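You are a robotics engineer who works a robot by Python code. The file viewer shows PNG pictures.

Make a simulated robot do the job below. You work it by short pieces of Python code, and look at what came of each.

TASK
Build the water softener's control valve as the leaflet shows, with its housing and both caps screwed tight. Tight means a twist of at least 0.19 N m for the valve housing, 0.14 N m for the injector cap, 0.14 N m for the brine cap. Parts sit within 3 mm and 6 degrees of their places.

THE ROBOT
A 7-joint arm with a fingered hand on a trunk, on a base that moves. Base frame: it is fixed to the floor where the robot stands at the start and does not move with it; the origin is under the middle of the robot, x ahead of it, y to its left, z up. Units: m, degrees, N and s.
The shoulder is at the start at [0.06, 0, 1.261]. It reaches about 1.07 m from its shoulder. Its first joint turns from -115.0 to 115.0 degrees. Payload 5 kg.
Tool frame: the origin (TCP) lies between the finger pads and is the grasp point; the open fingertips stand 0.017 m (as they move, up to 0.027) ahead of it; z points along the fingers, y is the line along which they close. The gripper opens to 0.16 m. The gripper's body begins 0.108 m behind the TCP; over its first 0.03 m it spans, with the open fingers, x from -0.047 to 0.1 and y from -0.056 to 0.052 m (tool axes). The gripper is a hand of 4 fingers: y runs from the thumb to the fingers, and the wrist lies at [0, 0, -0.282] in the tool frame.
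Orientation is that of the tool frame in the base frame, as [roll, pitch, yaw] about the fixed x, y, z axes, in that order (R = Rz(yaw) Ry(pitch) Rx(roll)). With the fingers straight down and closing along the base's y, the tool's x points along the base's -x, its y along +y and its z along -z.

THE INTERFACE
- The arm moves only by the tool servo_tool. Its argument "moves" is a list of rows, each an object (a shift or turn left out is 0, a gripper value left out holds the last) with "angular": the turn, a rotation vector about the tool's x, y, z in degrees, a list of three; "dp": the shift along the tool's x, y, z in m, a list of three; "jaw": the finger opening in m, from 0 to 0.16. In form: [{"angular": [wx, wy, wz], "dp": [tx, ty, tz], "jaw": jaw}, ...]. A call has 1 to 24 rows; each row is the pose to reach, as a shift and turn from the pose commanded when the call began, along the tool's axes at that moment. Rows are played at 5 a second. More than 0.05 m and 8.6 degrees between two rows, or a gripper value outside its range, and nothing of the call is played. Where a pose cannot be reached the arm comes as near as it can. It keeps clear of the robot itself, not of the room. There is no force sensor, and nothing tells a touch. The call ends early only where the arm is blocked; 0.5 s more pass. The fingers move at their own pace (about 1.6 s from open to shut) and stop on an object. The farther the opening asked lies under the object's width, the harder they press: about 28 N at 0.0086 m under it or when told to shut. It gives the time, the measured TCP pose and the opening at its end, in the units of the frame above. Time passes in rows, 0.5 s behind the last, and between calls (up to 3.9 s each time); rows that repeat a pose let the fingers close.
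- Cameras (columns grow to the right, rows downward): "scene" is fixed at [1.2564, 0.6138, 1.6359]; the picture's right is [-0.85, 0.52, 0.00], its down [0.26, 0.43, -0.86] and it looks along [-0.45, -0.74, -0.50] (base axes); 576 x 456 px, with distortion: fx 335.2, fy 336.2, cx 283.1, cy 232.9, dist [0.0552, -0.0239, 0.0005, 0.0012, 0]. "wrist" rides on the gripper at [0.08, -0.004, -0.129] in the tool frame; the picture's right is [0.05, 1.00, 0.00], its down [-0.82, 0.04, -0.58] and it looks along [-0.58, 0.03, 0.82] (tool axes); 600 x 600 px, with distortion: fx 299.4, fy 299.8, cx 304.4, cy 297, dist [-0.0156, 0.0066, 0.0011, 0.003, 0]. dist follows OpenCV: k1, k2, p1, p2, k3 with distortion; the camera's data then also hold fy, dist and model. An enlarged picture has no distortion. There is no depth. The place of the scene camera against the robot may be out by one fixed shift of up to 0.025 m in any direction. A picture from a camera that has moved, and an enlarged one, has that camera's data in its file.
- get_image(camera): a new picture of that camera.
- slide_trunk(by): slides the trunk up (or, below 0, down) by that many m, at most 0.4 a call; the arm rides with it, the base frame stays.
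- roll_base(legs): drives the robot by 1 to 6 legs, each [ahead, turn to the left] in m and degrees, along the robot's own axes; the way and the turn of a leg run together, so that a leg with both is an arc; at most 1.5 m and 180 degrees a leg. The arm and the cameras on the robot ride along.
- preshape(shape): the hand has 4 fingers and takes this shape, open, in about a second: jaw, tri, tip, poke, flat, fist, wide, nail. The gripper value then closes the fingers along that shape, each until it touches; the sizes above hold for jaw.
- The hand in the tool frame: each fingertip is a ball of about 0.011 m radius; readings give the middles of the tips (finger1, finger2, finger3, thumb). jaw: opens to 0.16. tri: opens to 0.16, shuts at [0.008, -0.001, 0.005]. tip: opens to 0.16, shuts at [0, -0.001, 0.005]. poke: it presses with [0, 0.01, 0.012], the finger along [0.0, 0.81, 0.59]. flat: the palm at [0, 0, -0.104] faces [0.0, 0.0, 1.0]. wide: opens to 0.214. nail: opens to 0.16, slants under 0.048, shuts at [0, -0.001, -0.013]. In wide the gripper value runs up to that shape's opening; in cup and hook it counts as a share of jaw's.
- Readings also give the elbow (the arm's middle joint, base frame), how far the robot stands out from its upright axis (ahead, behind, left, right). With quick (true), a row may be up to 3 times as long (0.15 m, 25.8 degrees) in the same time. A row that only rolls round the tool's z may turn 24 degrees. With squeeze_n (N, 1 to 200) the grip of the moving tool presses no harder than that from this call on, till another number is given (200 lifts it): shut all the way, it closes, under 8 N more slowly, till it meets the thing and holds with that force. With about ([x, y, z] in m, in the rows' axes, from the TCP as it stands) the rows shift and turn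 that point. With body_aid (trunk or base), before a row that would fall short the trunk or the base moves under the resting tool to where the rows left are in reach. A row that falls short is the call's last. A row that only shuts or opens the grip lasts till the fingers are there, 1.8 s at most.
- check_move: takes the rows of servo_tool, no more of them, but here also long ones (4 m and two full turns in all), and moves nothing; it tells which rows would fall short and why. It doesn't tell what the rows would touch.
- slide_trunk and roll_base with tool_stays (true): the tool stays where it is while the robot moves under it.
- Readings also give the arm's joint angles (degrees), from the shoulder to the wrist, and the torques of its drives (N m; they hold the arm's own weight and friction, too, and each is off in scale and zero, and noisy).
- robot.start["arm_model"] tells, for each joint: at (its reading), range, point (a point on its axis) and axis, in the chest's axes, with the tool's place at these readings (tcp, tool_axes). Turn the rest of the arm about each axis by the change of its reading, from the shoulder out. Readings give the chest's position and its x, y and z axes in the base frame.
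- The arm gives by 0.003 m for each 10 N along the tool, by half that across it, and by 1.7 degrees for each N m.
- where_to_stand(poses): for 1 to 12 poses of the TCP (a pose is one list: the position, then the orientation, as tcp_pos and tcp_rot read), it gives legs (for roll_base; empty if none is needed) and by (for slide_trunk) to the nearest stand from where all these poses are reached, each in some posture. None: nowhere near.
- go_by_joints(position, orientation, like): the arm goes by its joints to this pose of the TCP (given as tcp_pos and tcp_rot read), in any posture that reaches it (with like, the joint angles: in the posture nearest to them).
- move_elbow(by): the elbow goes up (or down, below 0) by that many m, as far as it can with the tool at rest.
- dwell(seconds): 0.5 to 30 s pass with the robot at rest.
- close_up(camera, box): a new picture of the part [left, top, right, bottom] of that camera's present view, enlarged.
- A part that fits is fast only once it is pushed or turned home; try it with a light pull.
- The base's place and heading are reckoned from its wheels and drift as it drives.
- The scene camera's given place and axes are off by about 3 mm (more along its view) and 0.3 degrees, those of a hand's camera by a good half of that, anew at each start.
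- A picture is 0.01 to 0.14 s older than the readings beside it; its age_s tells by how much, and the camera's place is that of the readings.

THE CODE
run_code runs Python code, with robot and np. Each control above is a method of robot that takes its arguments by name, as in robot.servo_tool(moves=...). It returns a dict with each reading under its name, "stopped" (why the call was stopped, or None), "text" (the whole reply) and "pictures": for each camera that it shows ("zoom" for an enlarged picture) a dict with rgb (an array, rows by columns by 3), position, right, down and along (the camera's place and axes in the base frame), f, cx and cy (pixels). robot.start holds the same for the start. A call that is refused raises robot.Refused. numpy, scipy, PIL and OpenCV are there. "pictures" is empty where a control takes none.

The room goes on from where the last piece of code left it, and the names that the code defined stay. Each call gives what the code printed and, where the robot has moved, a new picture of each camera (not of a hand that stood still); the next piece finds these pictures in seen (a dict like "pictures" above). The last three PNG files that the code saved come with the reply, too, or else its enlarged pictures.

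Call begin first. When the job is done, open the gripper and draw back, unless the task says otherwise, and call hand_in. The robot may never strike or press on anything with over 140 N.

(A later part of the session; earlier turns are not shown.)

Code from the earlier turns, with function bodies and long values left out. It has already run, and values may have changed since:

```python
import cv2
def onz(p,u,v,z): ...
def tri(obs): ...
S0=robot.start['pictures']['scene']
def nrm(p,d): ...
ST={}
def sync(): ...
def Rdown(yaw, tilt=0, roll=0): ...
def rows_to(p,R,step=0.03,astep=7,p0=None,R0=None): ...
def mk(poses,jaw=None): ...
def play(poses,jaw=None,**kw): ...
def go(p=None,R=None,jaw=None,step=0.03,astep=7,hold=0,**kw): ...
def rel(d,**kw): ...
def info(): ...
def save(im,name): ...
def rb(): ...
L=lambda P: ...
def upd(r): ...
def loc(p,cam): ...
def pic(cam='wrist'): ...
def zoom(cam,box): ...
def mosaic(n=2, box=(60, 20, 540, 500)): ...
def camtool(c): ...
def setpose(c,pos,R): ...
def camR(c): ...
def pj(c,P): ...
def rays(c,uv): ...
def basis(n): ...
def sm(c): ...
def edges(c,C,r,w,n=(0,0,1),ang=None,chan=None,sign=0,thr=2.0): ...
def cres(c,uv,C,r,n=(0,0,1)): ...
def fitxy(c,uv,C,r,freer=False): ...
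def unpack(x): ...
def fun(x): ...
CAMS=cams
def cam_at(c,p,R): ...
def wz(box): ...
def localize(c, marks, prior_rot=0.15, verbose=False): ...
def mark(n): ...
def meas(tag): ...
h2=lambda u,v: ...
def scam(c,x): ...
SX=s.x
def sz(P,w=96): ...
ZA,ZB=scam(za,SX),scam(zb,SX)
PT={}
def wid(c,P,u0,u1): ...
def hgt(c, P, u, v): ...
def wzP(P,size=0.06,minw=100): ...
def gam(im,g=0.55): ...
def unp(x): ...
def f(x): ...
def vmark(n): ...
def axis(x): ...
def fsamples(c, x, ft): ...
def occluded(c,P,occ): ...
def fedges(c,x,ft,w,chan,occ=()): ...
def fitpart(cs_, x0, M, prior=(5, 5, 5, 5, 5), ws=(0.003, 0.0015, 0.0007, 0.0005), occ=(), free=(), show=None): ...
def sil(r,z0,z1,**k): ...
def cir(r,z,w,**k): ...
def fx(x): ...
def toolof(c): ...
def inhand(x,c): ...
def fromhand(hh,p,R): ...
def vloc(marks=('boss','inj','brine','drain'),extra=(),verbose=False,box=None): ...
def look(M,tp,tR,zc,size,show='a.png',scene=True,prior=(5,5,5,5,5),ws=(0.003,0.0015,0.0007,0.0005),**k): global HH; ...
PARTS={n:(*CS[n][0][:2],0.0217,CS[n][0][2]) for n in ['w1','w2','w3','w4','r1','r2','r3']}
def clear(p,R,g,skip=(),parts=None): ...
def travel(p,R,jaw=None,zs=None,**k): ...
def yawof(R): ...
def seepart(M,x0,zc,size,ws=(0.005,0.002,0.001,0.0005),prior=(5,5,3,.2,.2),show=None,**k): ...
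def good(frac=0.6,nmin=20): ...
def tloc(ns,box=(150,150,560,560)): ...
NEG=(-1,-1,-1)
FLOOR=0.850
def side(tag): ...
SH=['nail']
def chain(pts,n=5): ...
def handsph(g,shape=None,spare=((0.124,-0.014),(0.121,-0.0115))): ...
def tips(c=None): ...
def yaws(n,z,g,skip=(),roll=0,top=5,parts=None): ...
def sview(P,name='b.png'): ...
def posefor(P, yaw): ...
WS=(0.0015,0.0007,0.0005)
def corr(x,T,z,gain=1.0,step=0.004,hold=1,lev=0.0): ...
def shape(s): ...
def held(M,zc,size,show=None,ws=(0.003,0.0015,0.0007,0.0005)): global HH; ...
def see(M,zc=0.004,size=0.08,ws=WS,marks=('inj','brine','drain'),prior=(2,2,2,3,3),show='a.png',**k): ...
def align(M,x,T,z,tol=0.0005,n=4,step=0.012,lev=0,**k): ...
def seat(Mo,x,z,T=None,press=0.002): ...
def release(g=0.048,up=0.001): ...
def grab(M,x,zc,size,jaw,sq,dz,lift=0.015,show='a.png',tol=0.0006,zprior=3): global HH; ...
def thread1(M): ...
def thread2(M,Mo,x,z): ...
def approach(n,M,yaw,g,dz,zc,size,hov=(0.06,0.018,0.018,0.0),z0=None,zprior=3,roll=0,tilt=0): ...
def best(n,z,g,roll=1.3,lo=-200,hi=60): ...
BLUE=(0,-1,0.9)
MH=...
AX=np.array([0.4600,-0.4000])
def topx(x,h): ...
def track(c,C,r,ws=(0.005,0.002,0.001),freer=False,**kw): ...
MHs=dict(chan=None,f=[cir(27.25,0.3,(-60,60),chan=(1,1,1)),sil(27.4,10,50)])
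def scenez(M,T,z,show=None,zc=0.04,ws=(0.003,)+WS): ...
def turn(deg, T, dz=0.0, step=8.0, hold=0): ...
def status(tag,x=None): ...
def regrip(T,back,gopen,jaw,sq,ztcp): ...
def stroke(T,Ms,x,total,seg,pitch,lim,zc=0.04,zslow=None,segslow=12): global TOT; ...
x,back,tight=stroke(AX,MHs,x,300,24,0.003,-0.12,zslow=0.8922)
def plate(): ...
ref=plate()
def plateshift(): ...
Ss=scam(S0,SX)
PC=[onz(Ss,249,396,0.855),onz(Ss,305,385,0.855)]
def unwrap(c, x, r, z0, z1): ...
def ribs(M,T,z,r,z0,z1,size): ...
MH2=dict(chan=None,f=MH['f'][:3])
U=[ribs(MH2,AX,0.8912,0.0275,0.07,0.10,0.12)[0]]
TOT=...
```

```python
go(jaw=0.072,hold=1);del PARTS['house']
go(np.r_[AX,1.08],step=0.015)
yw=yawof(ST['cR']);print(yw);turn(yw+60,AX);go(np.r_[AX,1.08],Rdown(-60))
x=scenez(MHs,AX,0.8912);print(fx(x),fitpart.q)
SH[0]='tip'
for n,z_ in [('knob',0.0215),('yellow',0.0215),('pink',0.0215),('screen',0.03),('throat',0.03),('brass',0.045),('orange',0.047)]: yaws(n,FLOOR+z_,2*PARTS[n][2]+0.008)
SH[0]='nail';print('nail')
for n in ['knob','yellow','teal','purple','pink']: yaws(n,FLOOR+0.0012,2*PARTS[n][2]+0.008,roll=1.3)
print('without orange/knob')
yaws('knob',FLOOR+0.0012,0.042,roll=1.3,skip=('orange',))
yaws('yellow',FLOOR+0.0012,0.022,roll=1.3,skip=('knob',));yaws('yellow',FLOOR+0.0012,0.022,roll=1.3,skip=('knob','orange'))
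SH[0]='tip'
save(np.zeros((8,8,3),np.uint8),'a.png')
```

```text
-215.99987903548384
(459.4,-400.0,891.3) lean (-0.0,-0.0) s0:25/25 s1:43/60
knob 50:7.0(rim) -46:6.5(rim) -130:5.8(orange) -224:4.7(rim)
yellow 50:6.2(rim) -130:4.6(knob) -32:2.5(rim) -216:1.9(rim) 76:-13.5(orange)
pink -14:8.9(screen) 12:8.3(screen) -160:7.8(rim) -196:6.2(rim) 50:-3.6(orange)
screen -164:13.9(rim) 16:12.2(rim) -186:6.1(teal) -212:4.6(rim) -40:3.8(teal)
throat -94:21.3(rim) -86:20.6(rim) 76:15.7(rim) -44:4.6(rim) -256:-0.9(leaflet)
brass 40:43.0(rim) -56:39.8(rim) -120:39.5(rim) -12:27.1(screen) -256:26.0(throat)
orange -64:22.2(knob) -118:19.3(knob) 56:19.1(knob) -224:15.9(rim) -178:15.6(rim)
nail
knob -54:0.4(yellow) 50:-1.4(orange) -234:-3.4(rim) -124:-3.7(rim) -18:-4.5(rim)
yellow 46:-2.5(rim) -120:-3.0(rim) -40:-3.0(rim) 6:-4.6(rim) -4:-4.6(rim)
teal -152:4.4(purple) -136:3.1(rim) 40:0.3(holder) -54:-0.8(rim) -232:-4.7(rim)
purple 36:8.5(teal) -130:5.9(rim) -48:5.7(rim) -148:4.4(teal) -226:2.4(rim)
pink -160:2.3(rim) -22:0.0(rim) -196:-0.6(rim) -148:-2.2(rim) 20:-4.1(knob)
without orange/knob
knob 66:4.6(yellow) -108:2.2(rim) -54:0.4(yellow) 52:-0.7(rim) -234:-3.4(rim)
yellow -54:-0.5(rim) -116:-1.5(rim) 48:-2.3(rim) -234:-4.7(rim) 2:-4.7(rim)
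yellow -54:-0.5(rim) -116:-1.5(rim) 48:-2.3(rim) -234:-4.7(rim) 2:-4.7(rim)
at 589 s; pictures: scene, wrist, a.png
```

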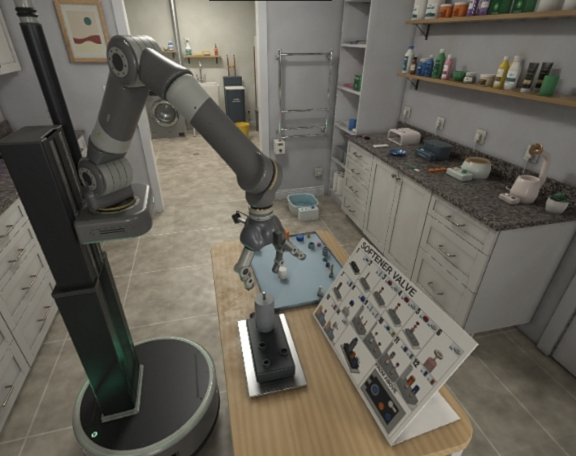

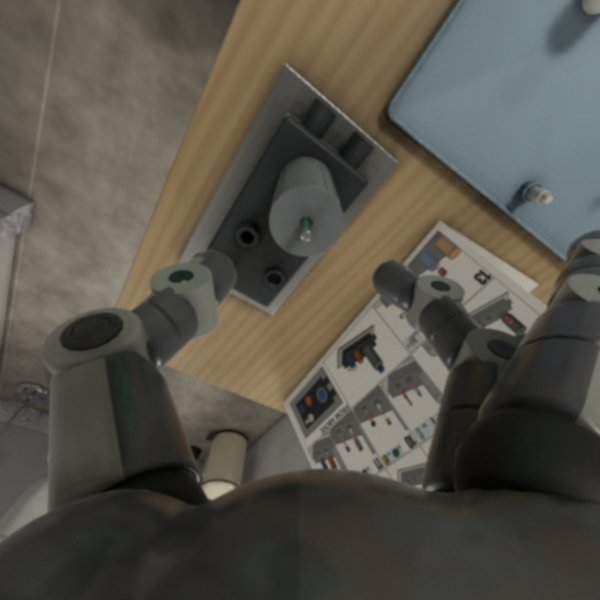

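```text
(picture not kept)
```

```python
MK=dict(chan=BLUE,f=[cir(16.6,17.7,'far'),sil(16.9,2,13),cir(16.6,0.3,(-55,55))])
x=approach('knob',MK,-46,0.044,0.0212,0.01,0.07,hov=(0.06,0.02,0.02),zprior=1)
c=seepart.c;s_=sz(x[:3]+[0,0,0.02]);print(ST['p']-ST['cp'])
c=cam_at(c,ST['cp']+(ST['p']-ST['cp'])*0.7,ST['cR'])
x2=fitpart([c,s_],np.r_[PARTS['knob'][:2],0.850,0,0],MK,occ=tips(c),prior=(3,3,0.01,.01,.01),ws=(0.003,)+WS,free=[((0,2),'r'),(1,'r'),(0,'z')],show='a.png');print(fx(x2),fitpart.q,fitpart.y[5:].round(2))
```

```text
clear (0.005816960116364709, 'rim')
knob 0.06 (736.0,98.1,852.7) lean (0.0,-0.0) w0:31/31 w1:5/18 w2:22/22 off [ 2.3 -0.3  2.7] read z -0.8 [-30.02, -10.05]
knob 0.02 (733.6,97.0,853.7) lean (0.0,0.0) w0:29/31 w1:8/15 w2:21/22 off [-0.7 -1.3  2.9] read z -0.3 [-31.28, -9.51]
knob 0.02 (734.3,96.8,853.6) lean (-0.0,0.0) w0:29/31 w1:3/15 w2:21/22 off [ 0.7 -0.3  0.2] read z 0.1 [-30.93, -9.58]
[ 0.0000366  -0.00095055  0.00006056]
(735.2,95.4,850.0) lean (0.0,0.0) w0:29/31 w1:5/17 w2:20/21 s0:12/18 s1:8/17 s2:12/23 [-0.2  -1.07  2.37]
at 596 s; pictures: scene, wrist, a.png
```

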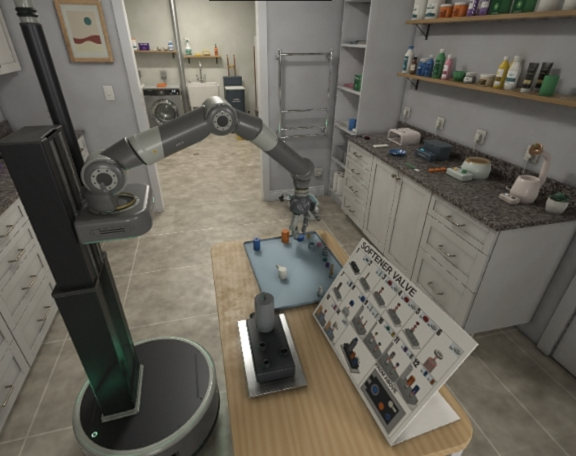

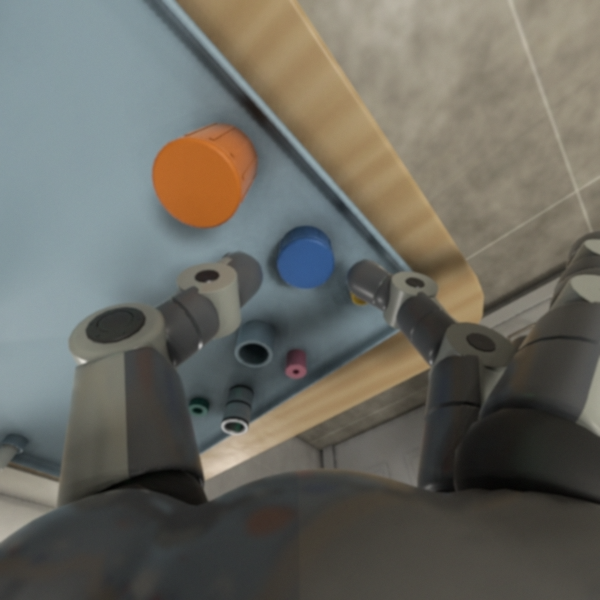

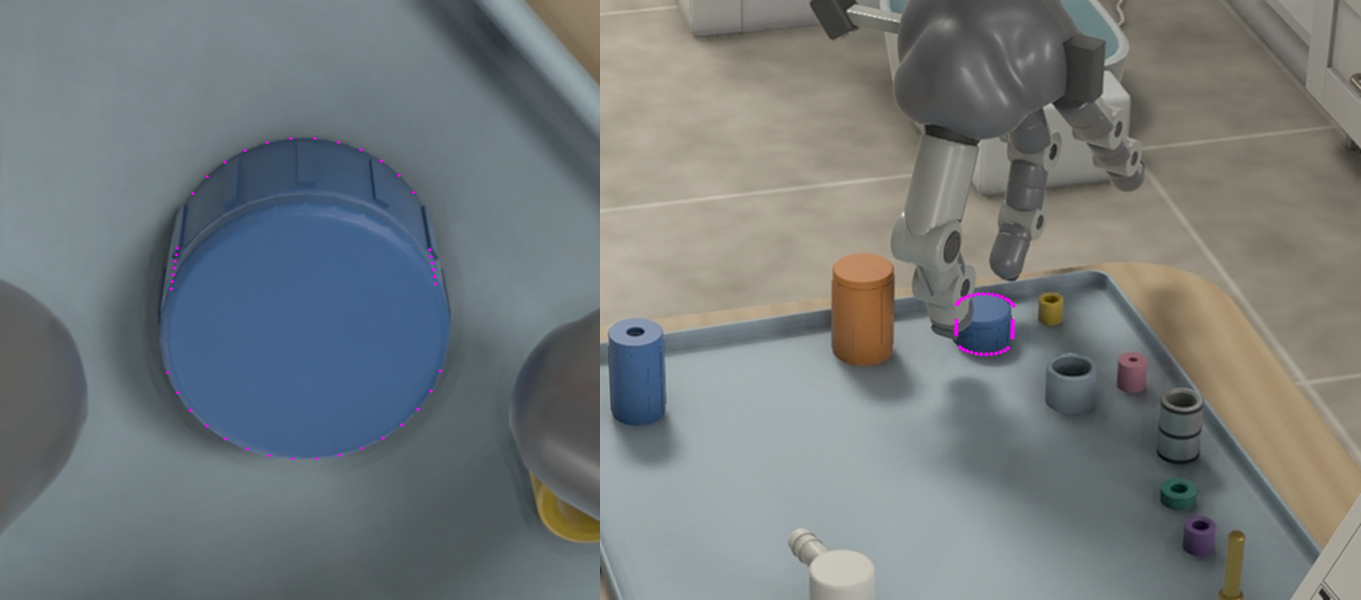

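```python
YEL=(0.5,0.5,-1);TEAL=(-1,0.6,0.4);PURP=(0.5,-1,0.5);PINK=(1,-1,0);ORA=(1,-0.6,-0.4)
def tube(r,h,ri,ch,nch=NEG):
    f=[cir(r,h-0.4,'far'),cir(r,0.3,(-55,55)),sil(r,2,h-2)]
    if ri: f.append(cir(ri,h-0.5,(-60,60),chan=nch,cam='wrist'))
    return dict(chan=ch,f=f)
D=dict(knob=tube(16.5,19,0,BLUE),orange=tube(17,52,0,ORA),yellow=tube(7,12.5,4.3,YEL),teal=tube(9,7,4.4,TEAL),purple=tube(8,11.5,4.4,PURP),pink=tube(8,16.5,2.5,PINK),screen=tube(11,32,7.6,None))
VIEWS=[CAMS[i] for i in (0,1,2,5,6,7,8,9,10,11,12,13,14,15)]
FIT={};ims=[]
for n,M in D.items():
    P=np.r_[PT[n][:2],0.850];vs=[]
    for c in VIEWS:
        u=pj(c,P+[0,0,0.01])
        if 40<u[0]<1080 and 40<u[1]<1000 and not (u[1]>500 and (u[0]<260 or u[0]>880)): vs.append(c)
    vs=vs[:7]
    fr=[((0,1),'r'),(2,'r'),(0,'z'),(1,'z')]+([(3,'r'),(3,'z')] if len(M['f'])>3 else [])
    x2=fitpart(vs+[ZA],np.r_[P,0,0],M,prior=(3,3,0.01,.01,.01),ws=(0.002,0.001,0.0007),free=fr);F=fitpart.F
    a=[t.split(':')[1].split('/') for t in fitpart.q.split()]
    print(n,len(vs),fx(x2),sum(int(t[0]) for t in a),sum(int(t[1]) for t in a),[(round(f['r']*1e3,2),round(f.get('z',0)*1e3,2)) for f in F])
    FIT[n]=(x2,dict(chan=M['chan'],f=F))
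    for c in (vs[1],ZA):
        u=pj(c,x2[:3]+[0,0,F[0]['z']/2]).astype(int);k=3 if n not in('orange',) else 1.5;hw=int(120/k)
        im=cv2.resize(cv2.getRectSubPix(c['rgb'],(2*hw,2*hw),(float(u[0]),float(u[1]))),(240,240),interpolation=cv2.INTER_CUBIC)
        for ft in F:
            if ft.get('cam',c['cam'])!=c['cam']: continue
            for q in fsamples(c,x2,ft)[1][::3]:
                q=(q-u)*k+119.5;cv2.circle(im,(int(q[0]),int(q[1])),1,(255,255,0),-1)
        ims.append(im)
save(np.vstack([np.hstack(ims[0::2]),np.hstack(ims[1::2])]),'a.png')
```

```text
knob 7 (734.8,98.7,850.0) lean (-0.0,0.0) 683 692 [(np.float64(16.39), np.float64(18.75)), (np.float64(16.39), np.float64(-0.17)), (np.float64(16.59), 0.0)]
orange 7 (667.0,104.0,850.0) lean (0.0,0.0) 896 905 [(np.float64(17.04), np.float64(51.87)), (np.float64(17.04), np.float64(0.18)), (np.float64(17.27), 0.0)]
yellow 7 (779.4,108.0,850.0) lean (-0.0,0.0) 739 746 [(np.float64(6.76), np.float64(12.54)), (np.float64(6.76), np.float64(-0.72)), (np.float64(6.67), 0.0), (np.float64(4.36), np.float64(12.6))]
teal 7 (782.1,-79.8,850.0) lean (0.0,-0.0) 623 671 [(np.float64(8.84), np.float64(6.87)), (np.float64(8.84), np.float64(0.35)), (np.float64(8.93), 0.0), (np.float64(4.32), np.float64(6.66))]
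purple 7 (776.5,-120.8,850.0) lean (-0.0,-0.0) 751 751 [(np.float64(7.68), np.float64(12.79)), (np.float64(7.68), np.float64(-0.1)), (np.float64(7.64), 0.0), (np.float64(4.36), np.float64(12.9))]
pink 7 (798.6,29.5,850.0) lean (-0.0,0.0) 535 540 [(np.float64(7.9), np.float64(15.46)), (np.float64(7.9), np.float64(-0.89)), (np.float64(7.91), 0.0), (np.float64(2.09), np.float64(15.45))]
screen 7 (798.4,-39.4,850.0) lean (-0.0,-0.0) 835 1085 [(np.float64(11.81), np.float64(27.8)), (np.float64(11.81), np.float64(-0.2)), (np.float64(10.9), 0.0), (np.float64(8.29), np.float64(32.94))]
at 596 s; pictures: a.png
```

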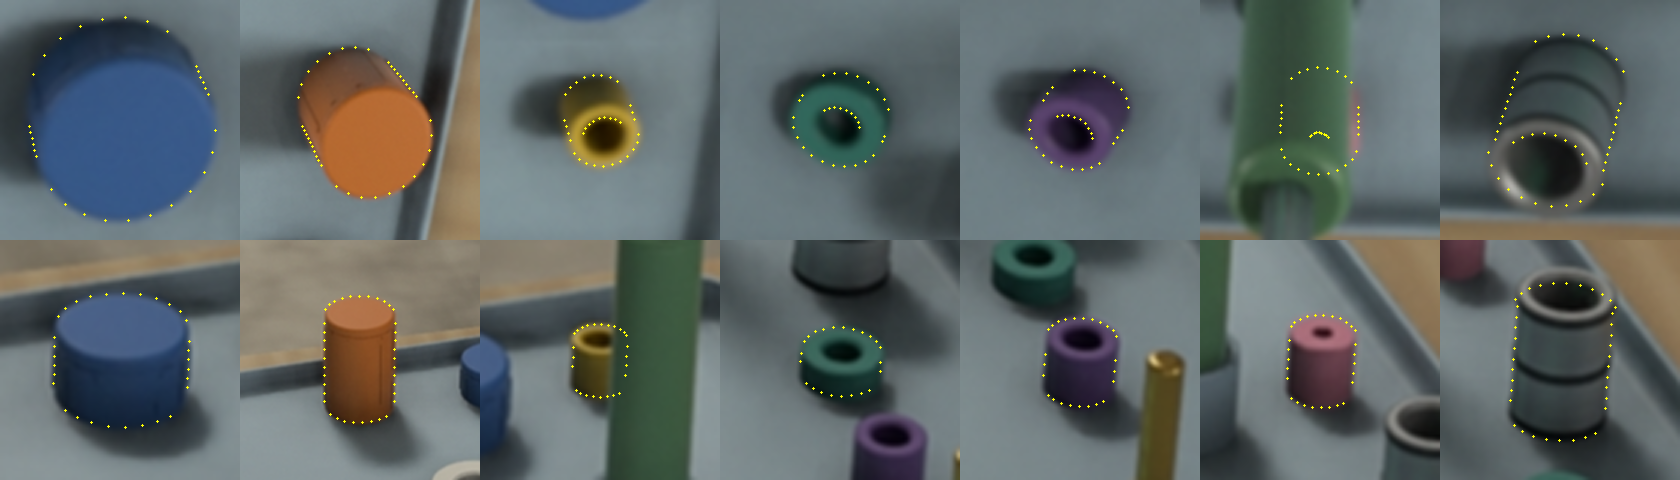

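```python
for n in FIT: PARTS[n]=(*FIT[n][0][:2],PARTS[n][2],PARTS[n][3])
PARTS['knob']=(*PARTS['knob'][:3],0.870);PARTS['purple']=(*PARTS['purple'][:3],0.8635);PARTS['teal']=(*PARTS['teal'][:3],0.858)
MK=dict(chan=BLUE,f=[cir(16.45,19.0,'far'),cir(16.45,0.1,(-55,55))])
x=seepart(MK,np.r_[PARTS['knob'][:2],0.851,0,0],0.01,0.07,prior=(5,5,2,.2,.2));print(fx(x),fitpart.q)
go(x[:3]*0.7+0.3*np.r_[PARTS['knob'][:2],0.850]+[0,0,0.0215],step=0.006)
x=seepart(MK,x,0.01,0.07,prior=(5,5,2,.2,.2));print(fx(x),fitpart.q,((ST['p']-ST['cp'])*1e3).round(1),((x[:3]-ST['cp'])*1e3).round(1))
x=grab(MK,x,0.01,0.07,0.025,10,0.0207,zprior=2)
```

```text
(734.8,96.4,851.7) lean (0.0,-0.0) w0:31/31 w1:23/23
(735.1,97.9,851.4) lean (0.0,-0.0) w0:31/31 w1:20/20 [-0.3  0.9  0.9] [  0.3   0.7 -21.3]
centre off [ 0.2  0.2 -0.4] [-30.08, -9.67]
gap 0.0289 [[0.0295, 0.0986, 0.0036], [-0.0004, 0.024, 0.0063], [-0.0297, 0.1, 0.0028], [0.001, -0.0278, 0.0035]]
closed (734.7,97.0,851.3) lean (-0.2,0.3) w0:27/27 w1:19/19
lifted (734.8,97.1,866.5) lean (-1.0,0.3) w0:26/26 w1:19/19 hand [-0.3 -0.7 20.6] gap 0.0289
at 601 s; pictures: scene, wrist, a.png
```

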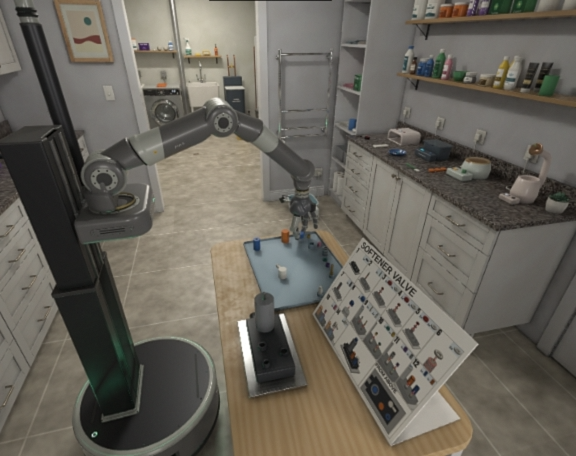

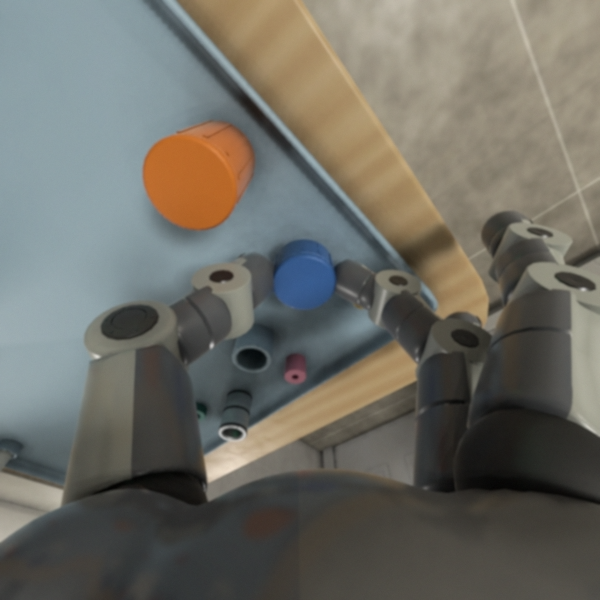

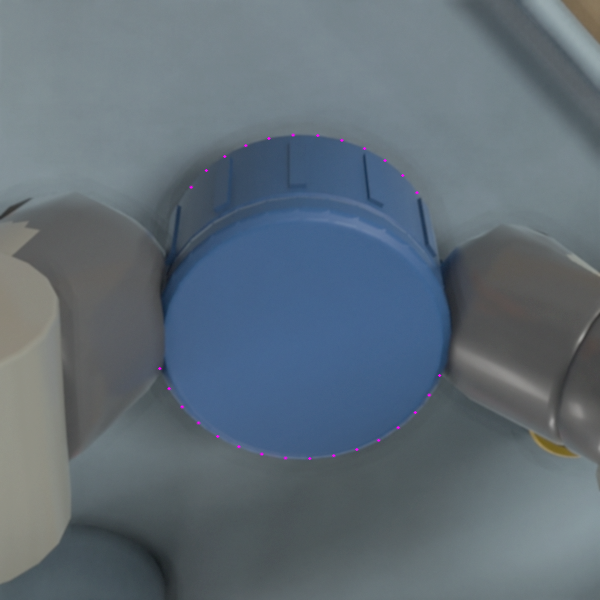

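```python
rel((0,0,0.03),step=0.01);del PARTS['knob']
p,R=posefor(np.r_[AX,1.06],16);travel(p,R,zs=1.09);info()
x=see(MK,zc=0.0,size=0.09,ws=(0.002,)+WS)
tp,tR=toolof(vloc.c);c=cam_at(wzP(np.r_[AX,1.005],0.07),tp,tR);s_=sz(np.r_[AX,1.01])
MT=dict(chan=None,f=[sil(4,108,122),cir(4,124.8,'far')]);xr=fitpart([c,s_],np.r_[AX,0.8911,0,0],MT,prior=(2,2,2,.1,.1),ws=WS,occ=tips(c),show='b.png');print('rod',fx(xr),fitpart.q)
```

```text
t 606.4 p [ 0.45840773 -0.40205108  1.0806    ] err mm [-1.3 -2.9  0. ] rot err [-0.19 -0.18 -0.09] gap 0.0289 q [54.3, 31.4, 12.8, 97.3, -26.4, 60.9, -159.6]
part (460.4,-401.7,1058.5) lean (2.3,0.2) w0:26/27 w1:23/23 s0:19/19 s1:11/11 | hand [-0.9 -0.7 21.6]
    arm off [-0.1 -1.7 -0.5] tq [-23.83, -9.88] gap 0.0289
rod (460.2,-399.8,890.8) lean (0.0,-0.0) w0:10/25 w1:2/14 s0:34/34 s1:29/31
at 606 s; pictures: scene, wrist, a.png, b.png
```

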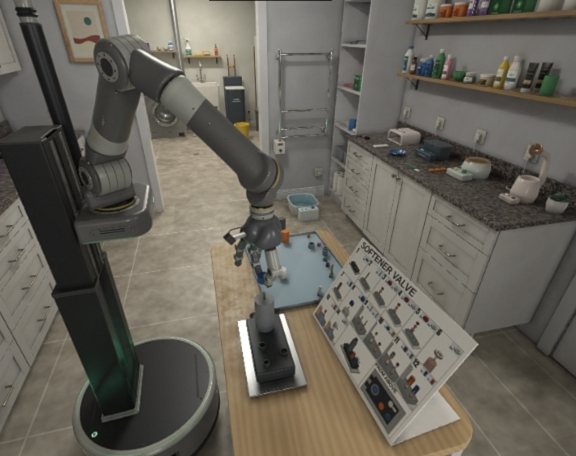

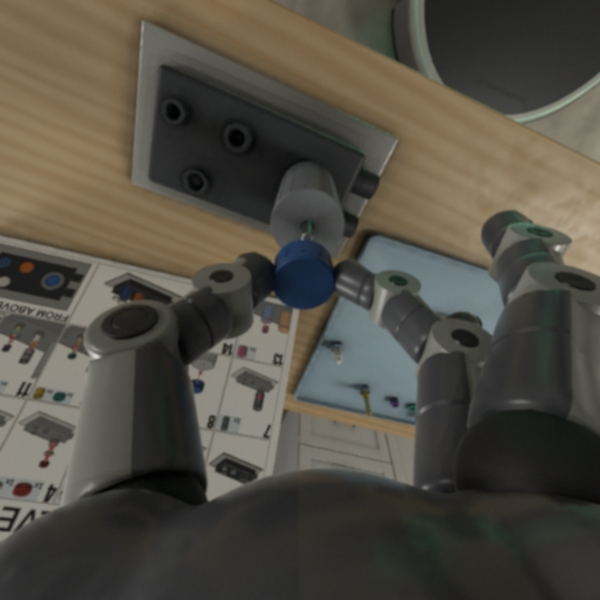

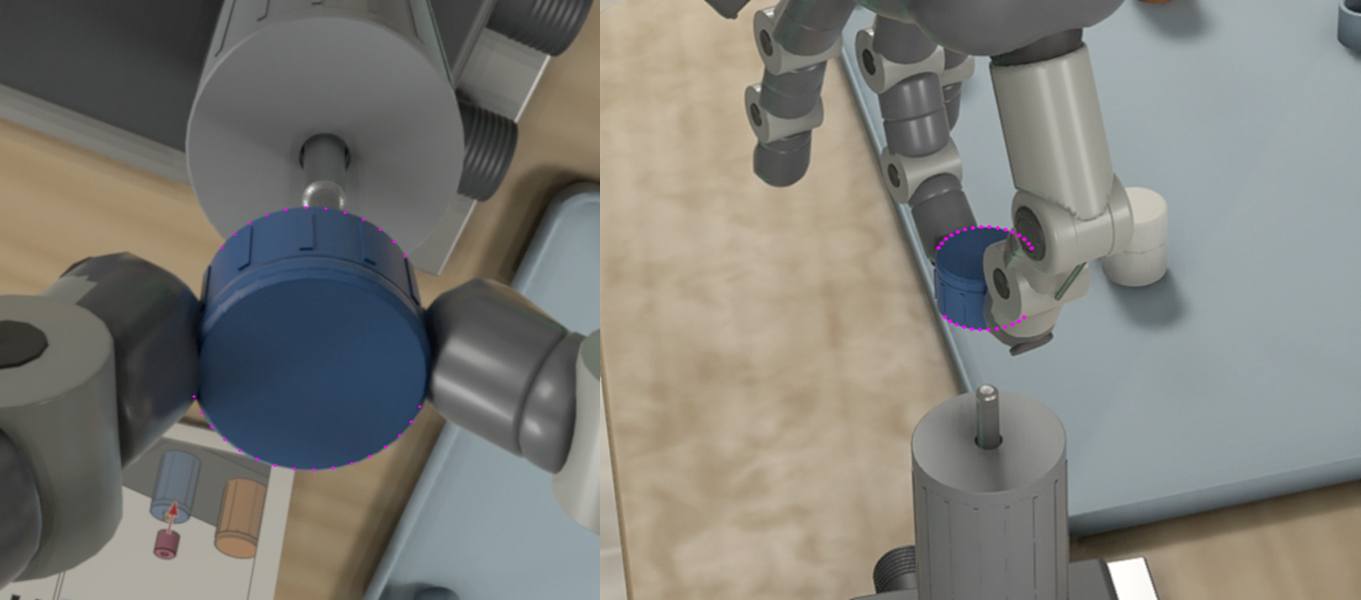

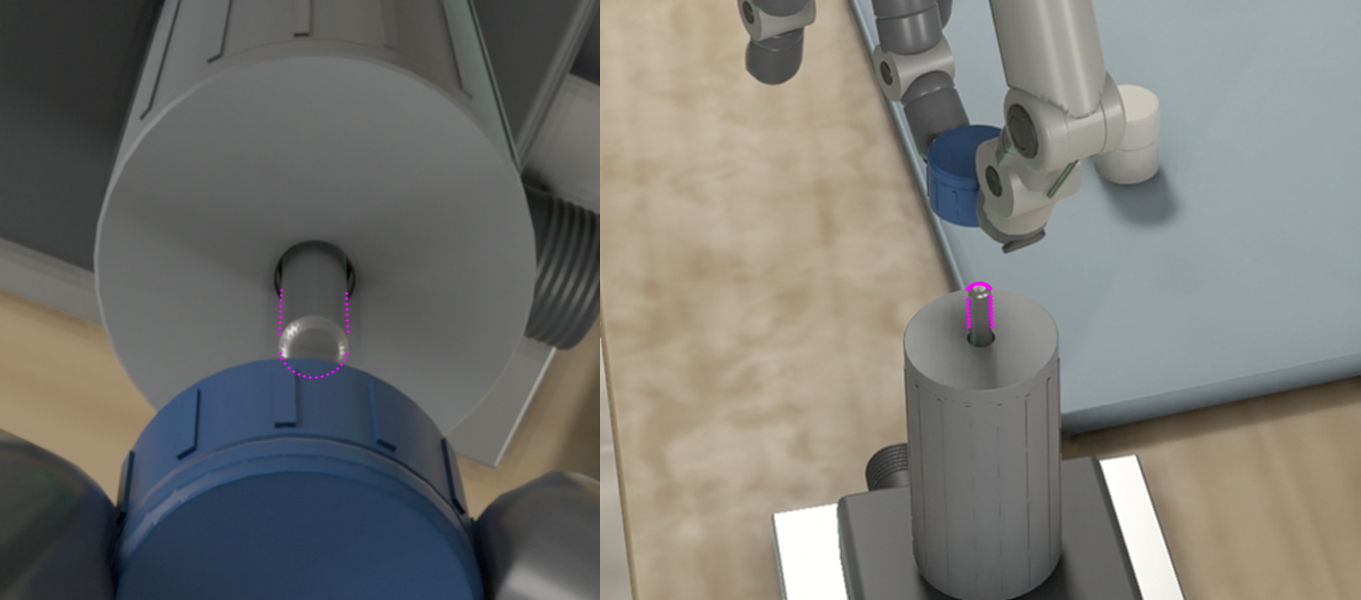

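```python
ROD=np.array([0.4602,-0.3998])
kw=dict(zc=0.005,size=0.07)
x=align(MK,x,ROD,1.0195,tol=0.0005,lev=0.7,show=None,**kw)
def push(M,x,T,zmin,dz=0.003,stall=0.003,marks=('inj','brine','drain'),gain=0.6,**kw):
    zc=x[2]
    while zc>zmin:
        rel(np.r_[(T[:2]-x[:2])*gain,-dz]);zc-=dz;x=see(M,marks=marks,**kw)
        if x[2]-zc>stall or np.hypot(*x[3:5])>6: break
    print('asked z',round(zc*1e3,1));return x
x=push(MK,x,ROD,0.995,**kw)
```

```text
part (459.6,-398.2,1019.6) lean (-1.3,1.8) w0:27/27 w1:21/21 s0:18/18 s1:11/11 | hand [-0.9 -1.1 21.4]
    arm off [-0.9  0.1 -0.5] tq [-23.82, -9.16] gap 0.0289
part (459.9,-398.9,1019.8) lean (0.4,-0.1) w0:22/27 w1:22/22 s0:19/19 s1:10/10 | hand [-0.7 -0.8 21.3]
    arm off [-0.8  0.4 -0.3] tq [-23.16, -9.77] gap 0.0289
part (460.1,-401.0,1019.5) lean (-1.1,1.5) w0:27/27 w1:23/23 s0:18/18 s1:11/11 | hand [-0.8 -1.  21.2]
    arm off [-1.  -0.7 -0.3] tq [-23.46, -9.66] gap 0.0289
part (460.6,-400.4,1019.2) lean (-2.3,2.5) w0:27/27 w1:19/20 s0:17/18 s1:11/11 | hand [-1.  -1.2 21.3]
    arm off [-0.8 -1.  -0.6] tq [-23.66, -9.16] gap 0.0289
part (459.3,-399.2,1016.4) lean (0.6,0.0) w0:22/27 w1:22/22 s0:19/19 s1:10/10 | hand [-0.8 -0.8 21.4]
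    arm off [-1.6 -0.5 -0.2] tq [-23.19, -9.82] gap 0.0289
part (461.6,-399.4,1013.7) lean (0.8,0.6) w0:24/26 w1:23/23 s0:19/19 s1:10/10 | hand [-0.6 -0.8 21.3]
    arm off [ 0.4 -0.2 -0.1] tq [-24.27, -9.35] gap 0.0289
part (460.1,-400.1,1010.8) lean (-1.4,1.7) w0:27/27 w1:23/23 s0:17/18 s1:11/11 | hand [-0.9 -1.  21.2]
    arm off [-0.6 -0.6 -0.1] tq [-23.53, -9.71] gap 0.0289
part (460.5,-399.8,1008.6) lean (-1.7,2.2) w0:27/27 w1:20/22 s0:19/19 s1:11/11 | hand [-0.8 -1.1 21.1]
    arm off [-0.2 -0.3  0.7] tq [-23.53, -9.1] gap 0.0289
part (459.4,-399.2,1005.2) lean (0.7,0.1) w0:23/27 w1:21/22 s0:19/19 s1:10/10 | hand [-0.6 -0.8 21.2]
    arm off [-0.9  0.   0.3] tq [-24.14, -9.15] gap 0.0289
part (460.5,-399.7,1002.0) lean (-1.3,1.7) w0:27/27 w1:20/23 s0:18/18 s1:11/11 | hand [-0.8 -1.1 20.7]
    arm off [-0.5  0.1 -0.4] tq [-23.3, -8.59] gap 0.029
part (460.3,-399.4,1001.9) lean (1.2,-0.9) w0:23/27 w1:21/22 s0:20/20 s1:10/10 | hand [-0.6 -0.7 20.5]
    arm off [-0.3  0.1  2.4] tq [-20.46, -7.49] gap 0.0293
asked z 998.2
at 613 s; pictures: scene, wrist, a.png
```

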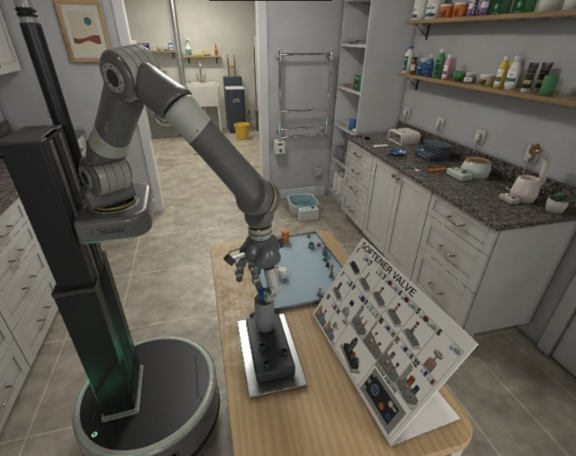

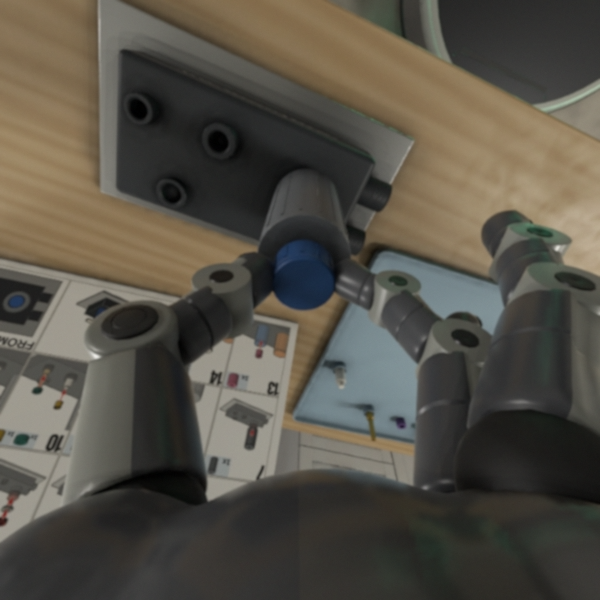

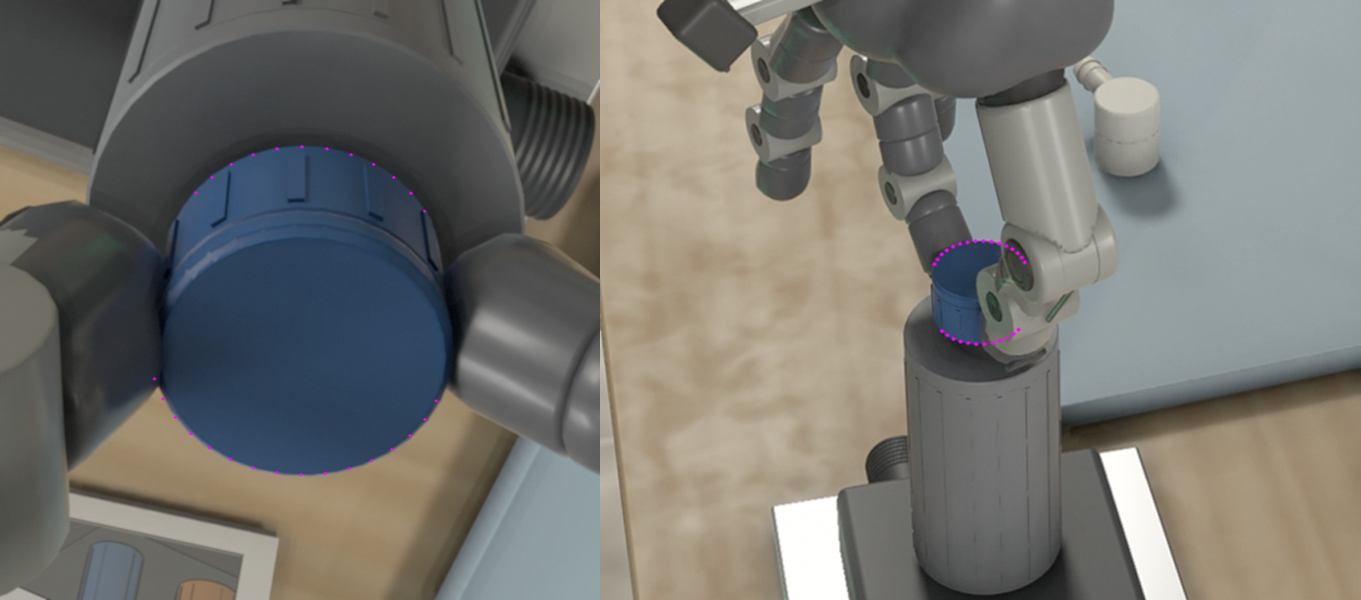

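```python
go(jaw=0.02,hold=1,squeeze_n=22)
for k in range(2):
    rel((0,0,-0.0025),hold=2);x=see(MK,show=None,**kw)
rel((0,0,0.0075),step=0.003,hold=1);x=see(MK,show=None,**kw)
go(jaw=0.025,hold=2,squeeze_n=4)
for k in range(2):
    rel((0,0,0.0025),hold=1);x=see(MK,ws=(0.003,)+WS,**kw)
```

```text
part (460.6,-399.6,1002.1) lean (-1.2,1.6) w0:28/28 w1:21/23 s0:19/19 s1:11/11 | hand [-0.8 -0.5 19.4]
    arm off [-0.1 -0.3  3.9] tq [-19.68, -6.75] gap 0.0296
part (460.5,-399.4,1002.0) lean (0.9,-0.8) w0:27/30 w1:22/23 s0:20/20 s1:10/10 | hand [-0.5 -0.1 18.8]
    arm off [ 0.2 -0.4  5.8] tq [-17.28, -6.09] gap 0.03
part (459.4,-398.8,1002.2) lean (1.2,-0.6) w0:25/27 w1:23/23 s0:20/20 s1:10/10 | hand [-0.6 -0.4 20.1]
    arm off [-1.   0.5 -0.3] tq [-23.05, -8.37] gap 0.0296
part (459.6,-399.1,1002.8) lean (-0.9,0.7) w0:26/26 w1:21/22 s0:15/17 s1:12/12 | hand [-1.1 -1.  21.8]
    arm off [-1.5  0.7 -0.4] tq [-23.93, -9.36] gap 0.0276
part (459.5,-398.8,1003.1) lean (1.5,-1.2) w0:23/25 w1:22/23 s0:18/18 s1:11/11 | hand [-0.8 -0.1 23.4]
    arm off [-1.2  0.2 -1. ] tq [-25.67, -9.98] gap 0.0273
at 618 s; pictures: scene, wrist, a.png
```

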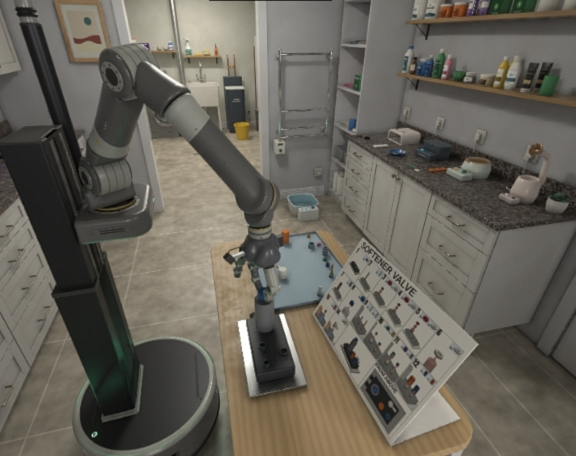

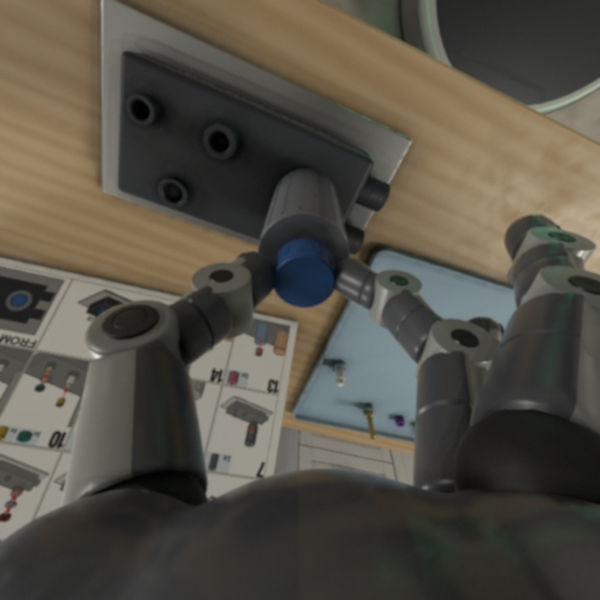

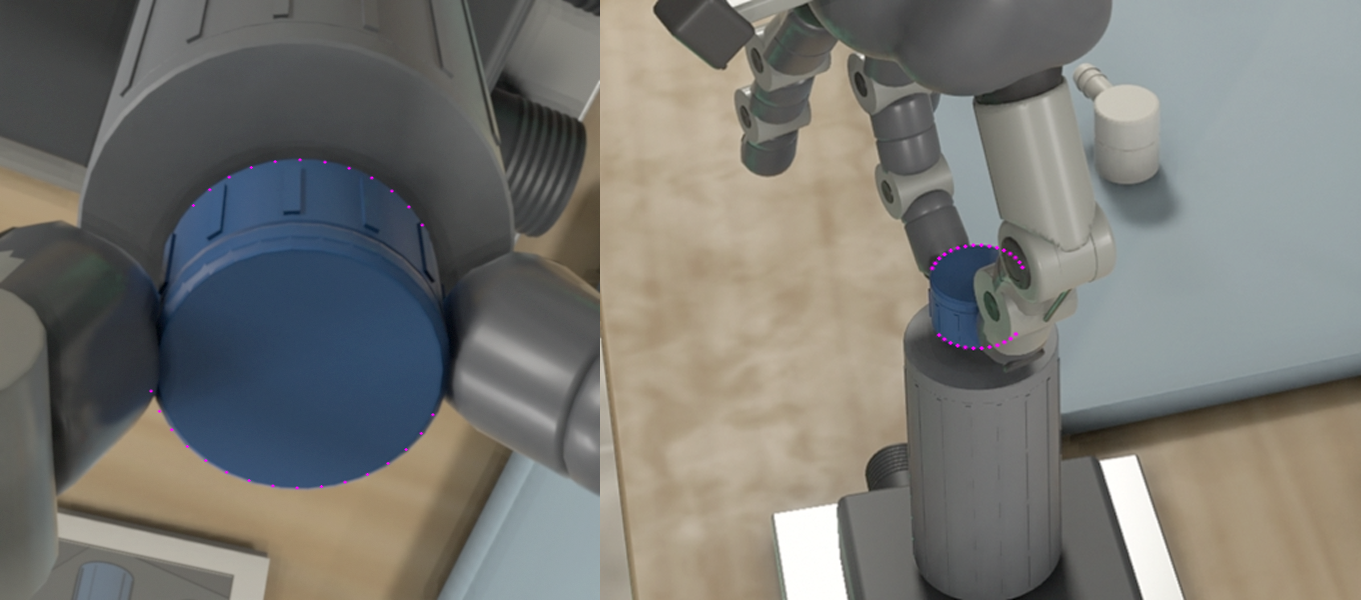

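```python
rel((0,0,-0.0055),step=0.003,hold=1);x=see(MK,ws=(0.003,)+WS,show=None,**kw)
go(jaw=0.046,hold=1);rel((0,0,0.02),step=0.007);go(np.r_[AX,1.09])
s_=sz(np.r_[AX,1.0]);x=fitpart([s_],np.r_[ROD,1.002,0,0],MK,prior=(1,0.05,3,.5,.05),ws=WS,occ=tips());print('knob',fx(x),fitpart.q)
def crops(c,x2,F,zc,k):
    u=pj(c,x2[:3]+[0,0,zc]).astype(int);hw=int(150/k)
    im=cv2.resize(cv2.getRectSubPix(c['rgb'],(2*hw,2*hw),(float(u[0]),float(u[1]))),(300,300),interpolation=cv2.INTER_CUBIC)
    for ft in F:
        if ft.get('cam',c['cam'])!=c['cam']: continue
        for q in fsamples(c,x2,ft)[1][::3]:
            q=(q-u)*k+149.5;cv2.circle(im,(int(q[0]),int(q[1])),1,(255,0,255),-1)
    return im
ZC=sz(np.r_[0.68,-0.22,0.87])
WH=(1,0.5,0)
D2=dict(throat=(dict(chan=WH,f=[sil(7,12,26),cir(7,29,(95,125)),cir(7,29,(235,265)),sil(4.1,31.5,34),cir(4.1,34.5,'far')]),[((0,1,2),'r'),((1,2),'z'),((3,4),'r'),(4,'z')]),
 brass=(dict(chan=YEL,f=[sil(6,12,17),sil(4,28,52),cir(4,53.5,'far')]),[(0,'r'),((1,2),'r'),(2,'z')]),
 elbow=(dict(chan=WH,f=[sil(15,3,14),cir(15,33.5,'far'),cir(15,0.3,(-55,55))]),[((0,1,2),'r'),(1,'z')]))
ims=[]
for n,(M,fr) in D2.items():
    P=np.r_[PT[n][:2],0.850];vs=[]
    for c in VIEWS+[CAMS[3]]:
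        u=pj(c,P+[0,0,0.03])
        if 40<u[0]<1080 and 40<u[1]<1000 and not (u[1]>500 and (u[0]<260 or u[0]>880)): vs.append(c)
    vs=vs[:8]
    x2=fitpart(vs+[ZC],np.r_[P,0,0],M,prior=(3,3,0.01,1,1),ws=(0.002,0.001,0.0007),free=fr);F=fitpart.F
    a=[t.split(':')[1].split('/') for t in fitpart.q.split()]
    print(n,len(vs),fx(x2),sum(int(t[0]) for t in a),sum(int(t[1]) for t in a),[(round(float(f['r']*1e3),2),round(float(f.get('z',0)*1e3),2)) for f in F])
    FIT[n]=(x2,dict(chan=M['chan'],f=F));ims.append(np.vstack([crops(c,x2,F,0.022,2.5) for c in (vs[1],ZC)]))
save(np.hstack(ims),'a.png')
```

```text
part (459.6,-398.7,1002.3) lean (2.2,-2.0) w0:20/26 w1:22/22 s0:19/19 s1:10/10 | hand [-0.7  0.  21.4]
    arm off [-1.   0.2  1.6] tq [-21.2, -8.06] gap 0.0282
knob (460.6,-399.8,1002.1) lean (-0.1,-0.0) s0:31/31 s1:23/23
throat 8 (685.3,-272.1,850.0) lean (0.4,-0.1) 695 761 [(7.03, 0.0), (7.03, 29.5), (7.03, 29.5), (4.0, 0.0), (4.0, 36.95)]
brass 8 (764.3,-186.7,850.0) lean (0.3,-0.5) 912 919 [(5.56, 0.0), (3.48, 0.0), (3.48, 54.69)]
elbow 8 (587.2,-137.6,850.0) lean (0.2,0.3) 582 657 [(15.42, 0.0), (15.42, 35.66), (15.42, 0.3)]
at 623 s; pictures: scene, wrist, a.png
```

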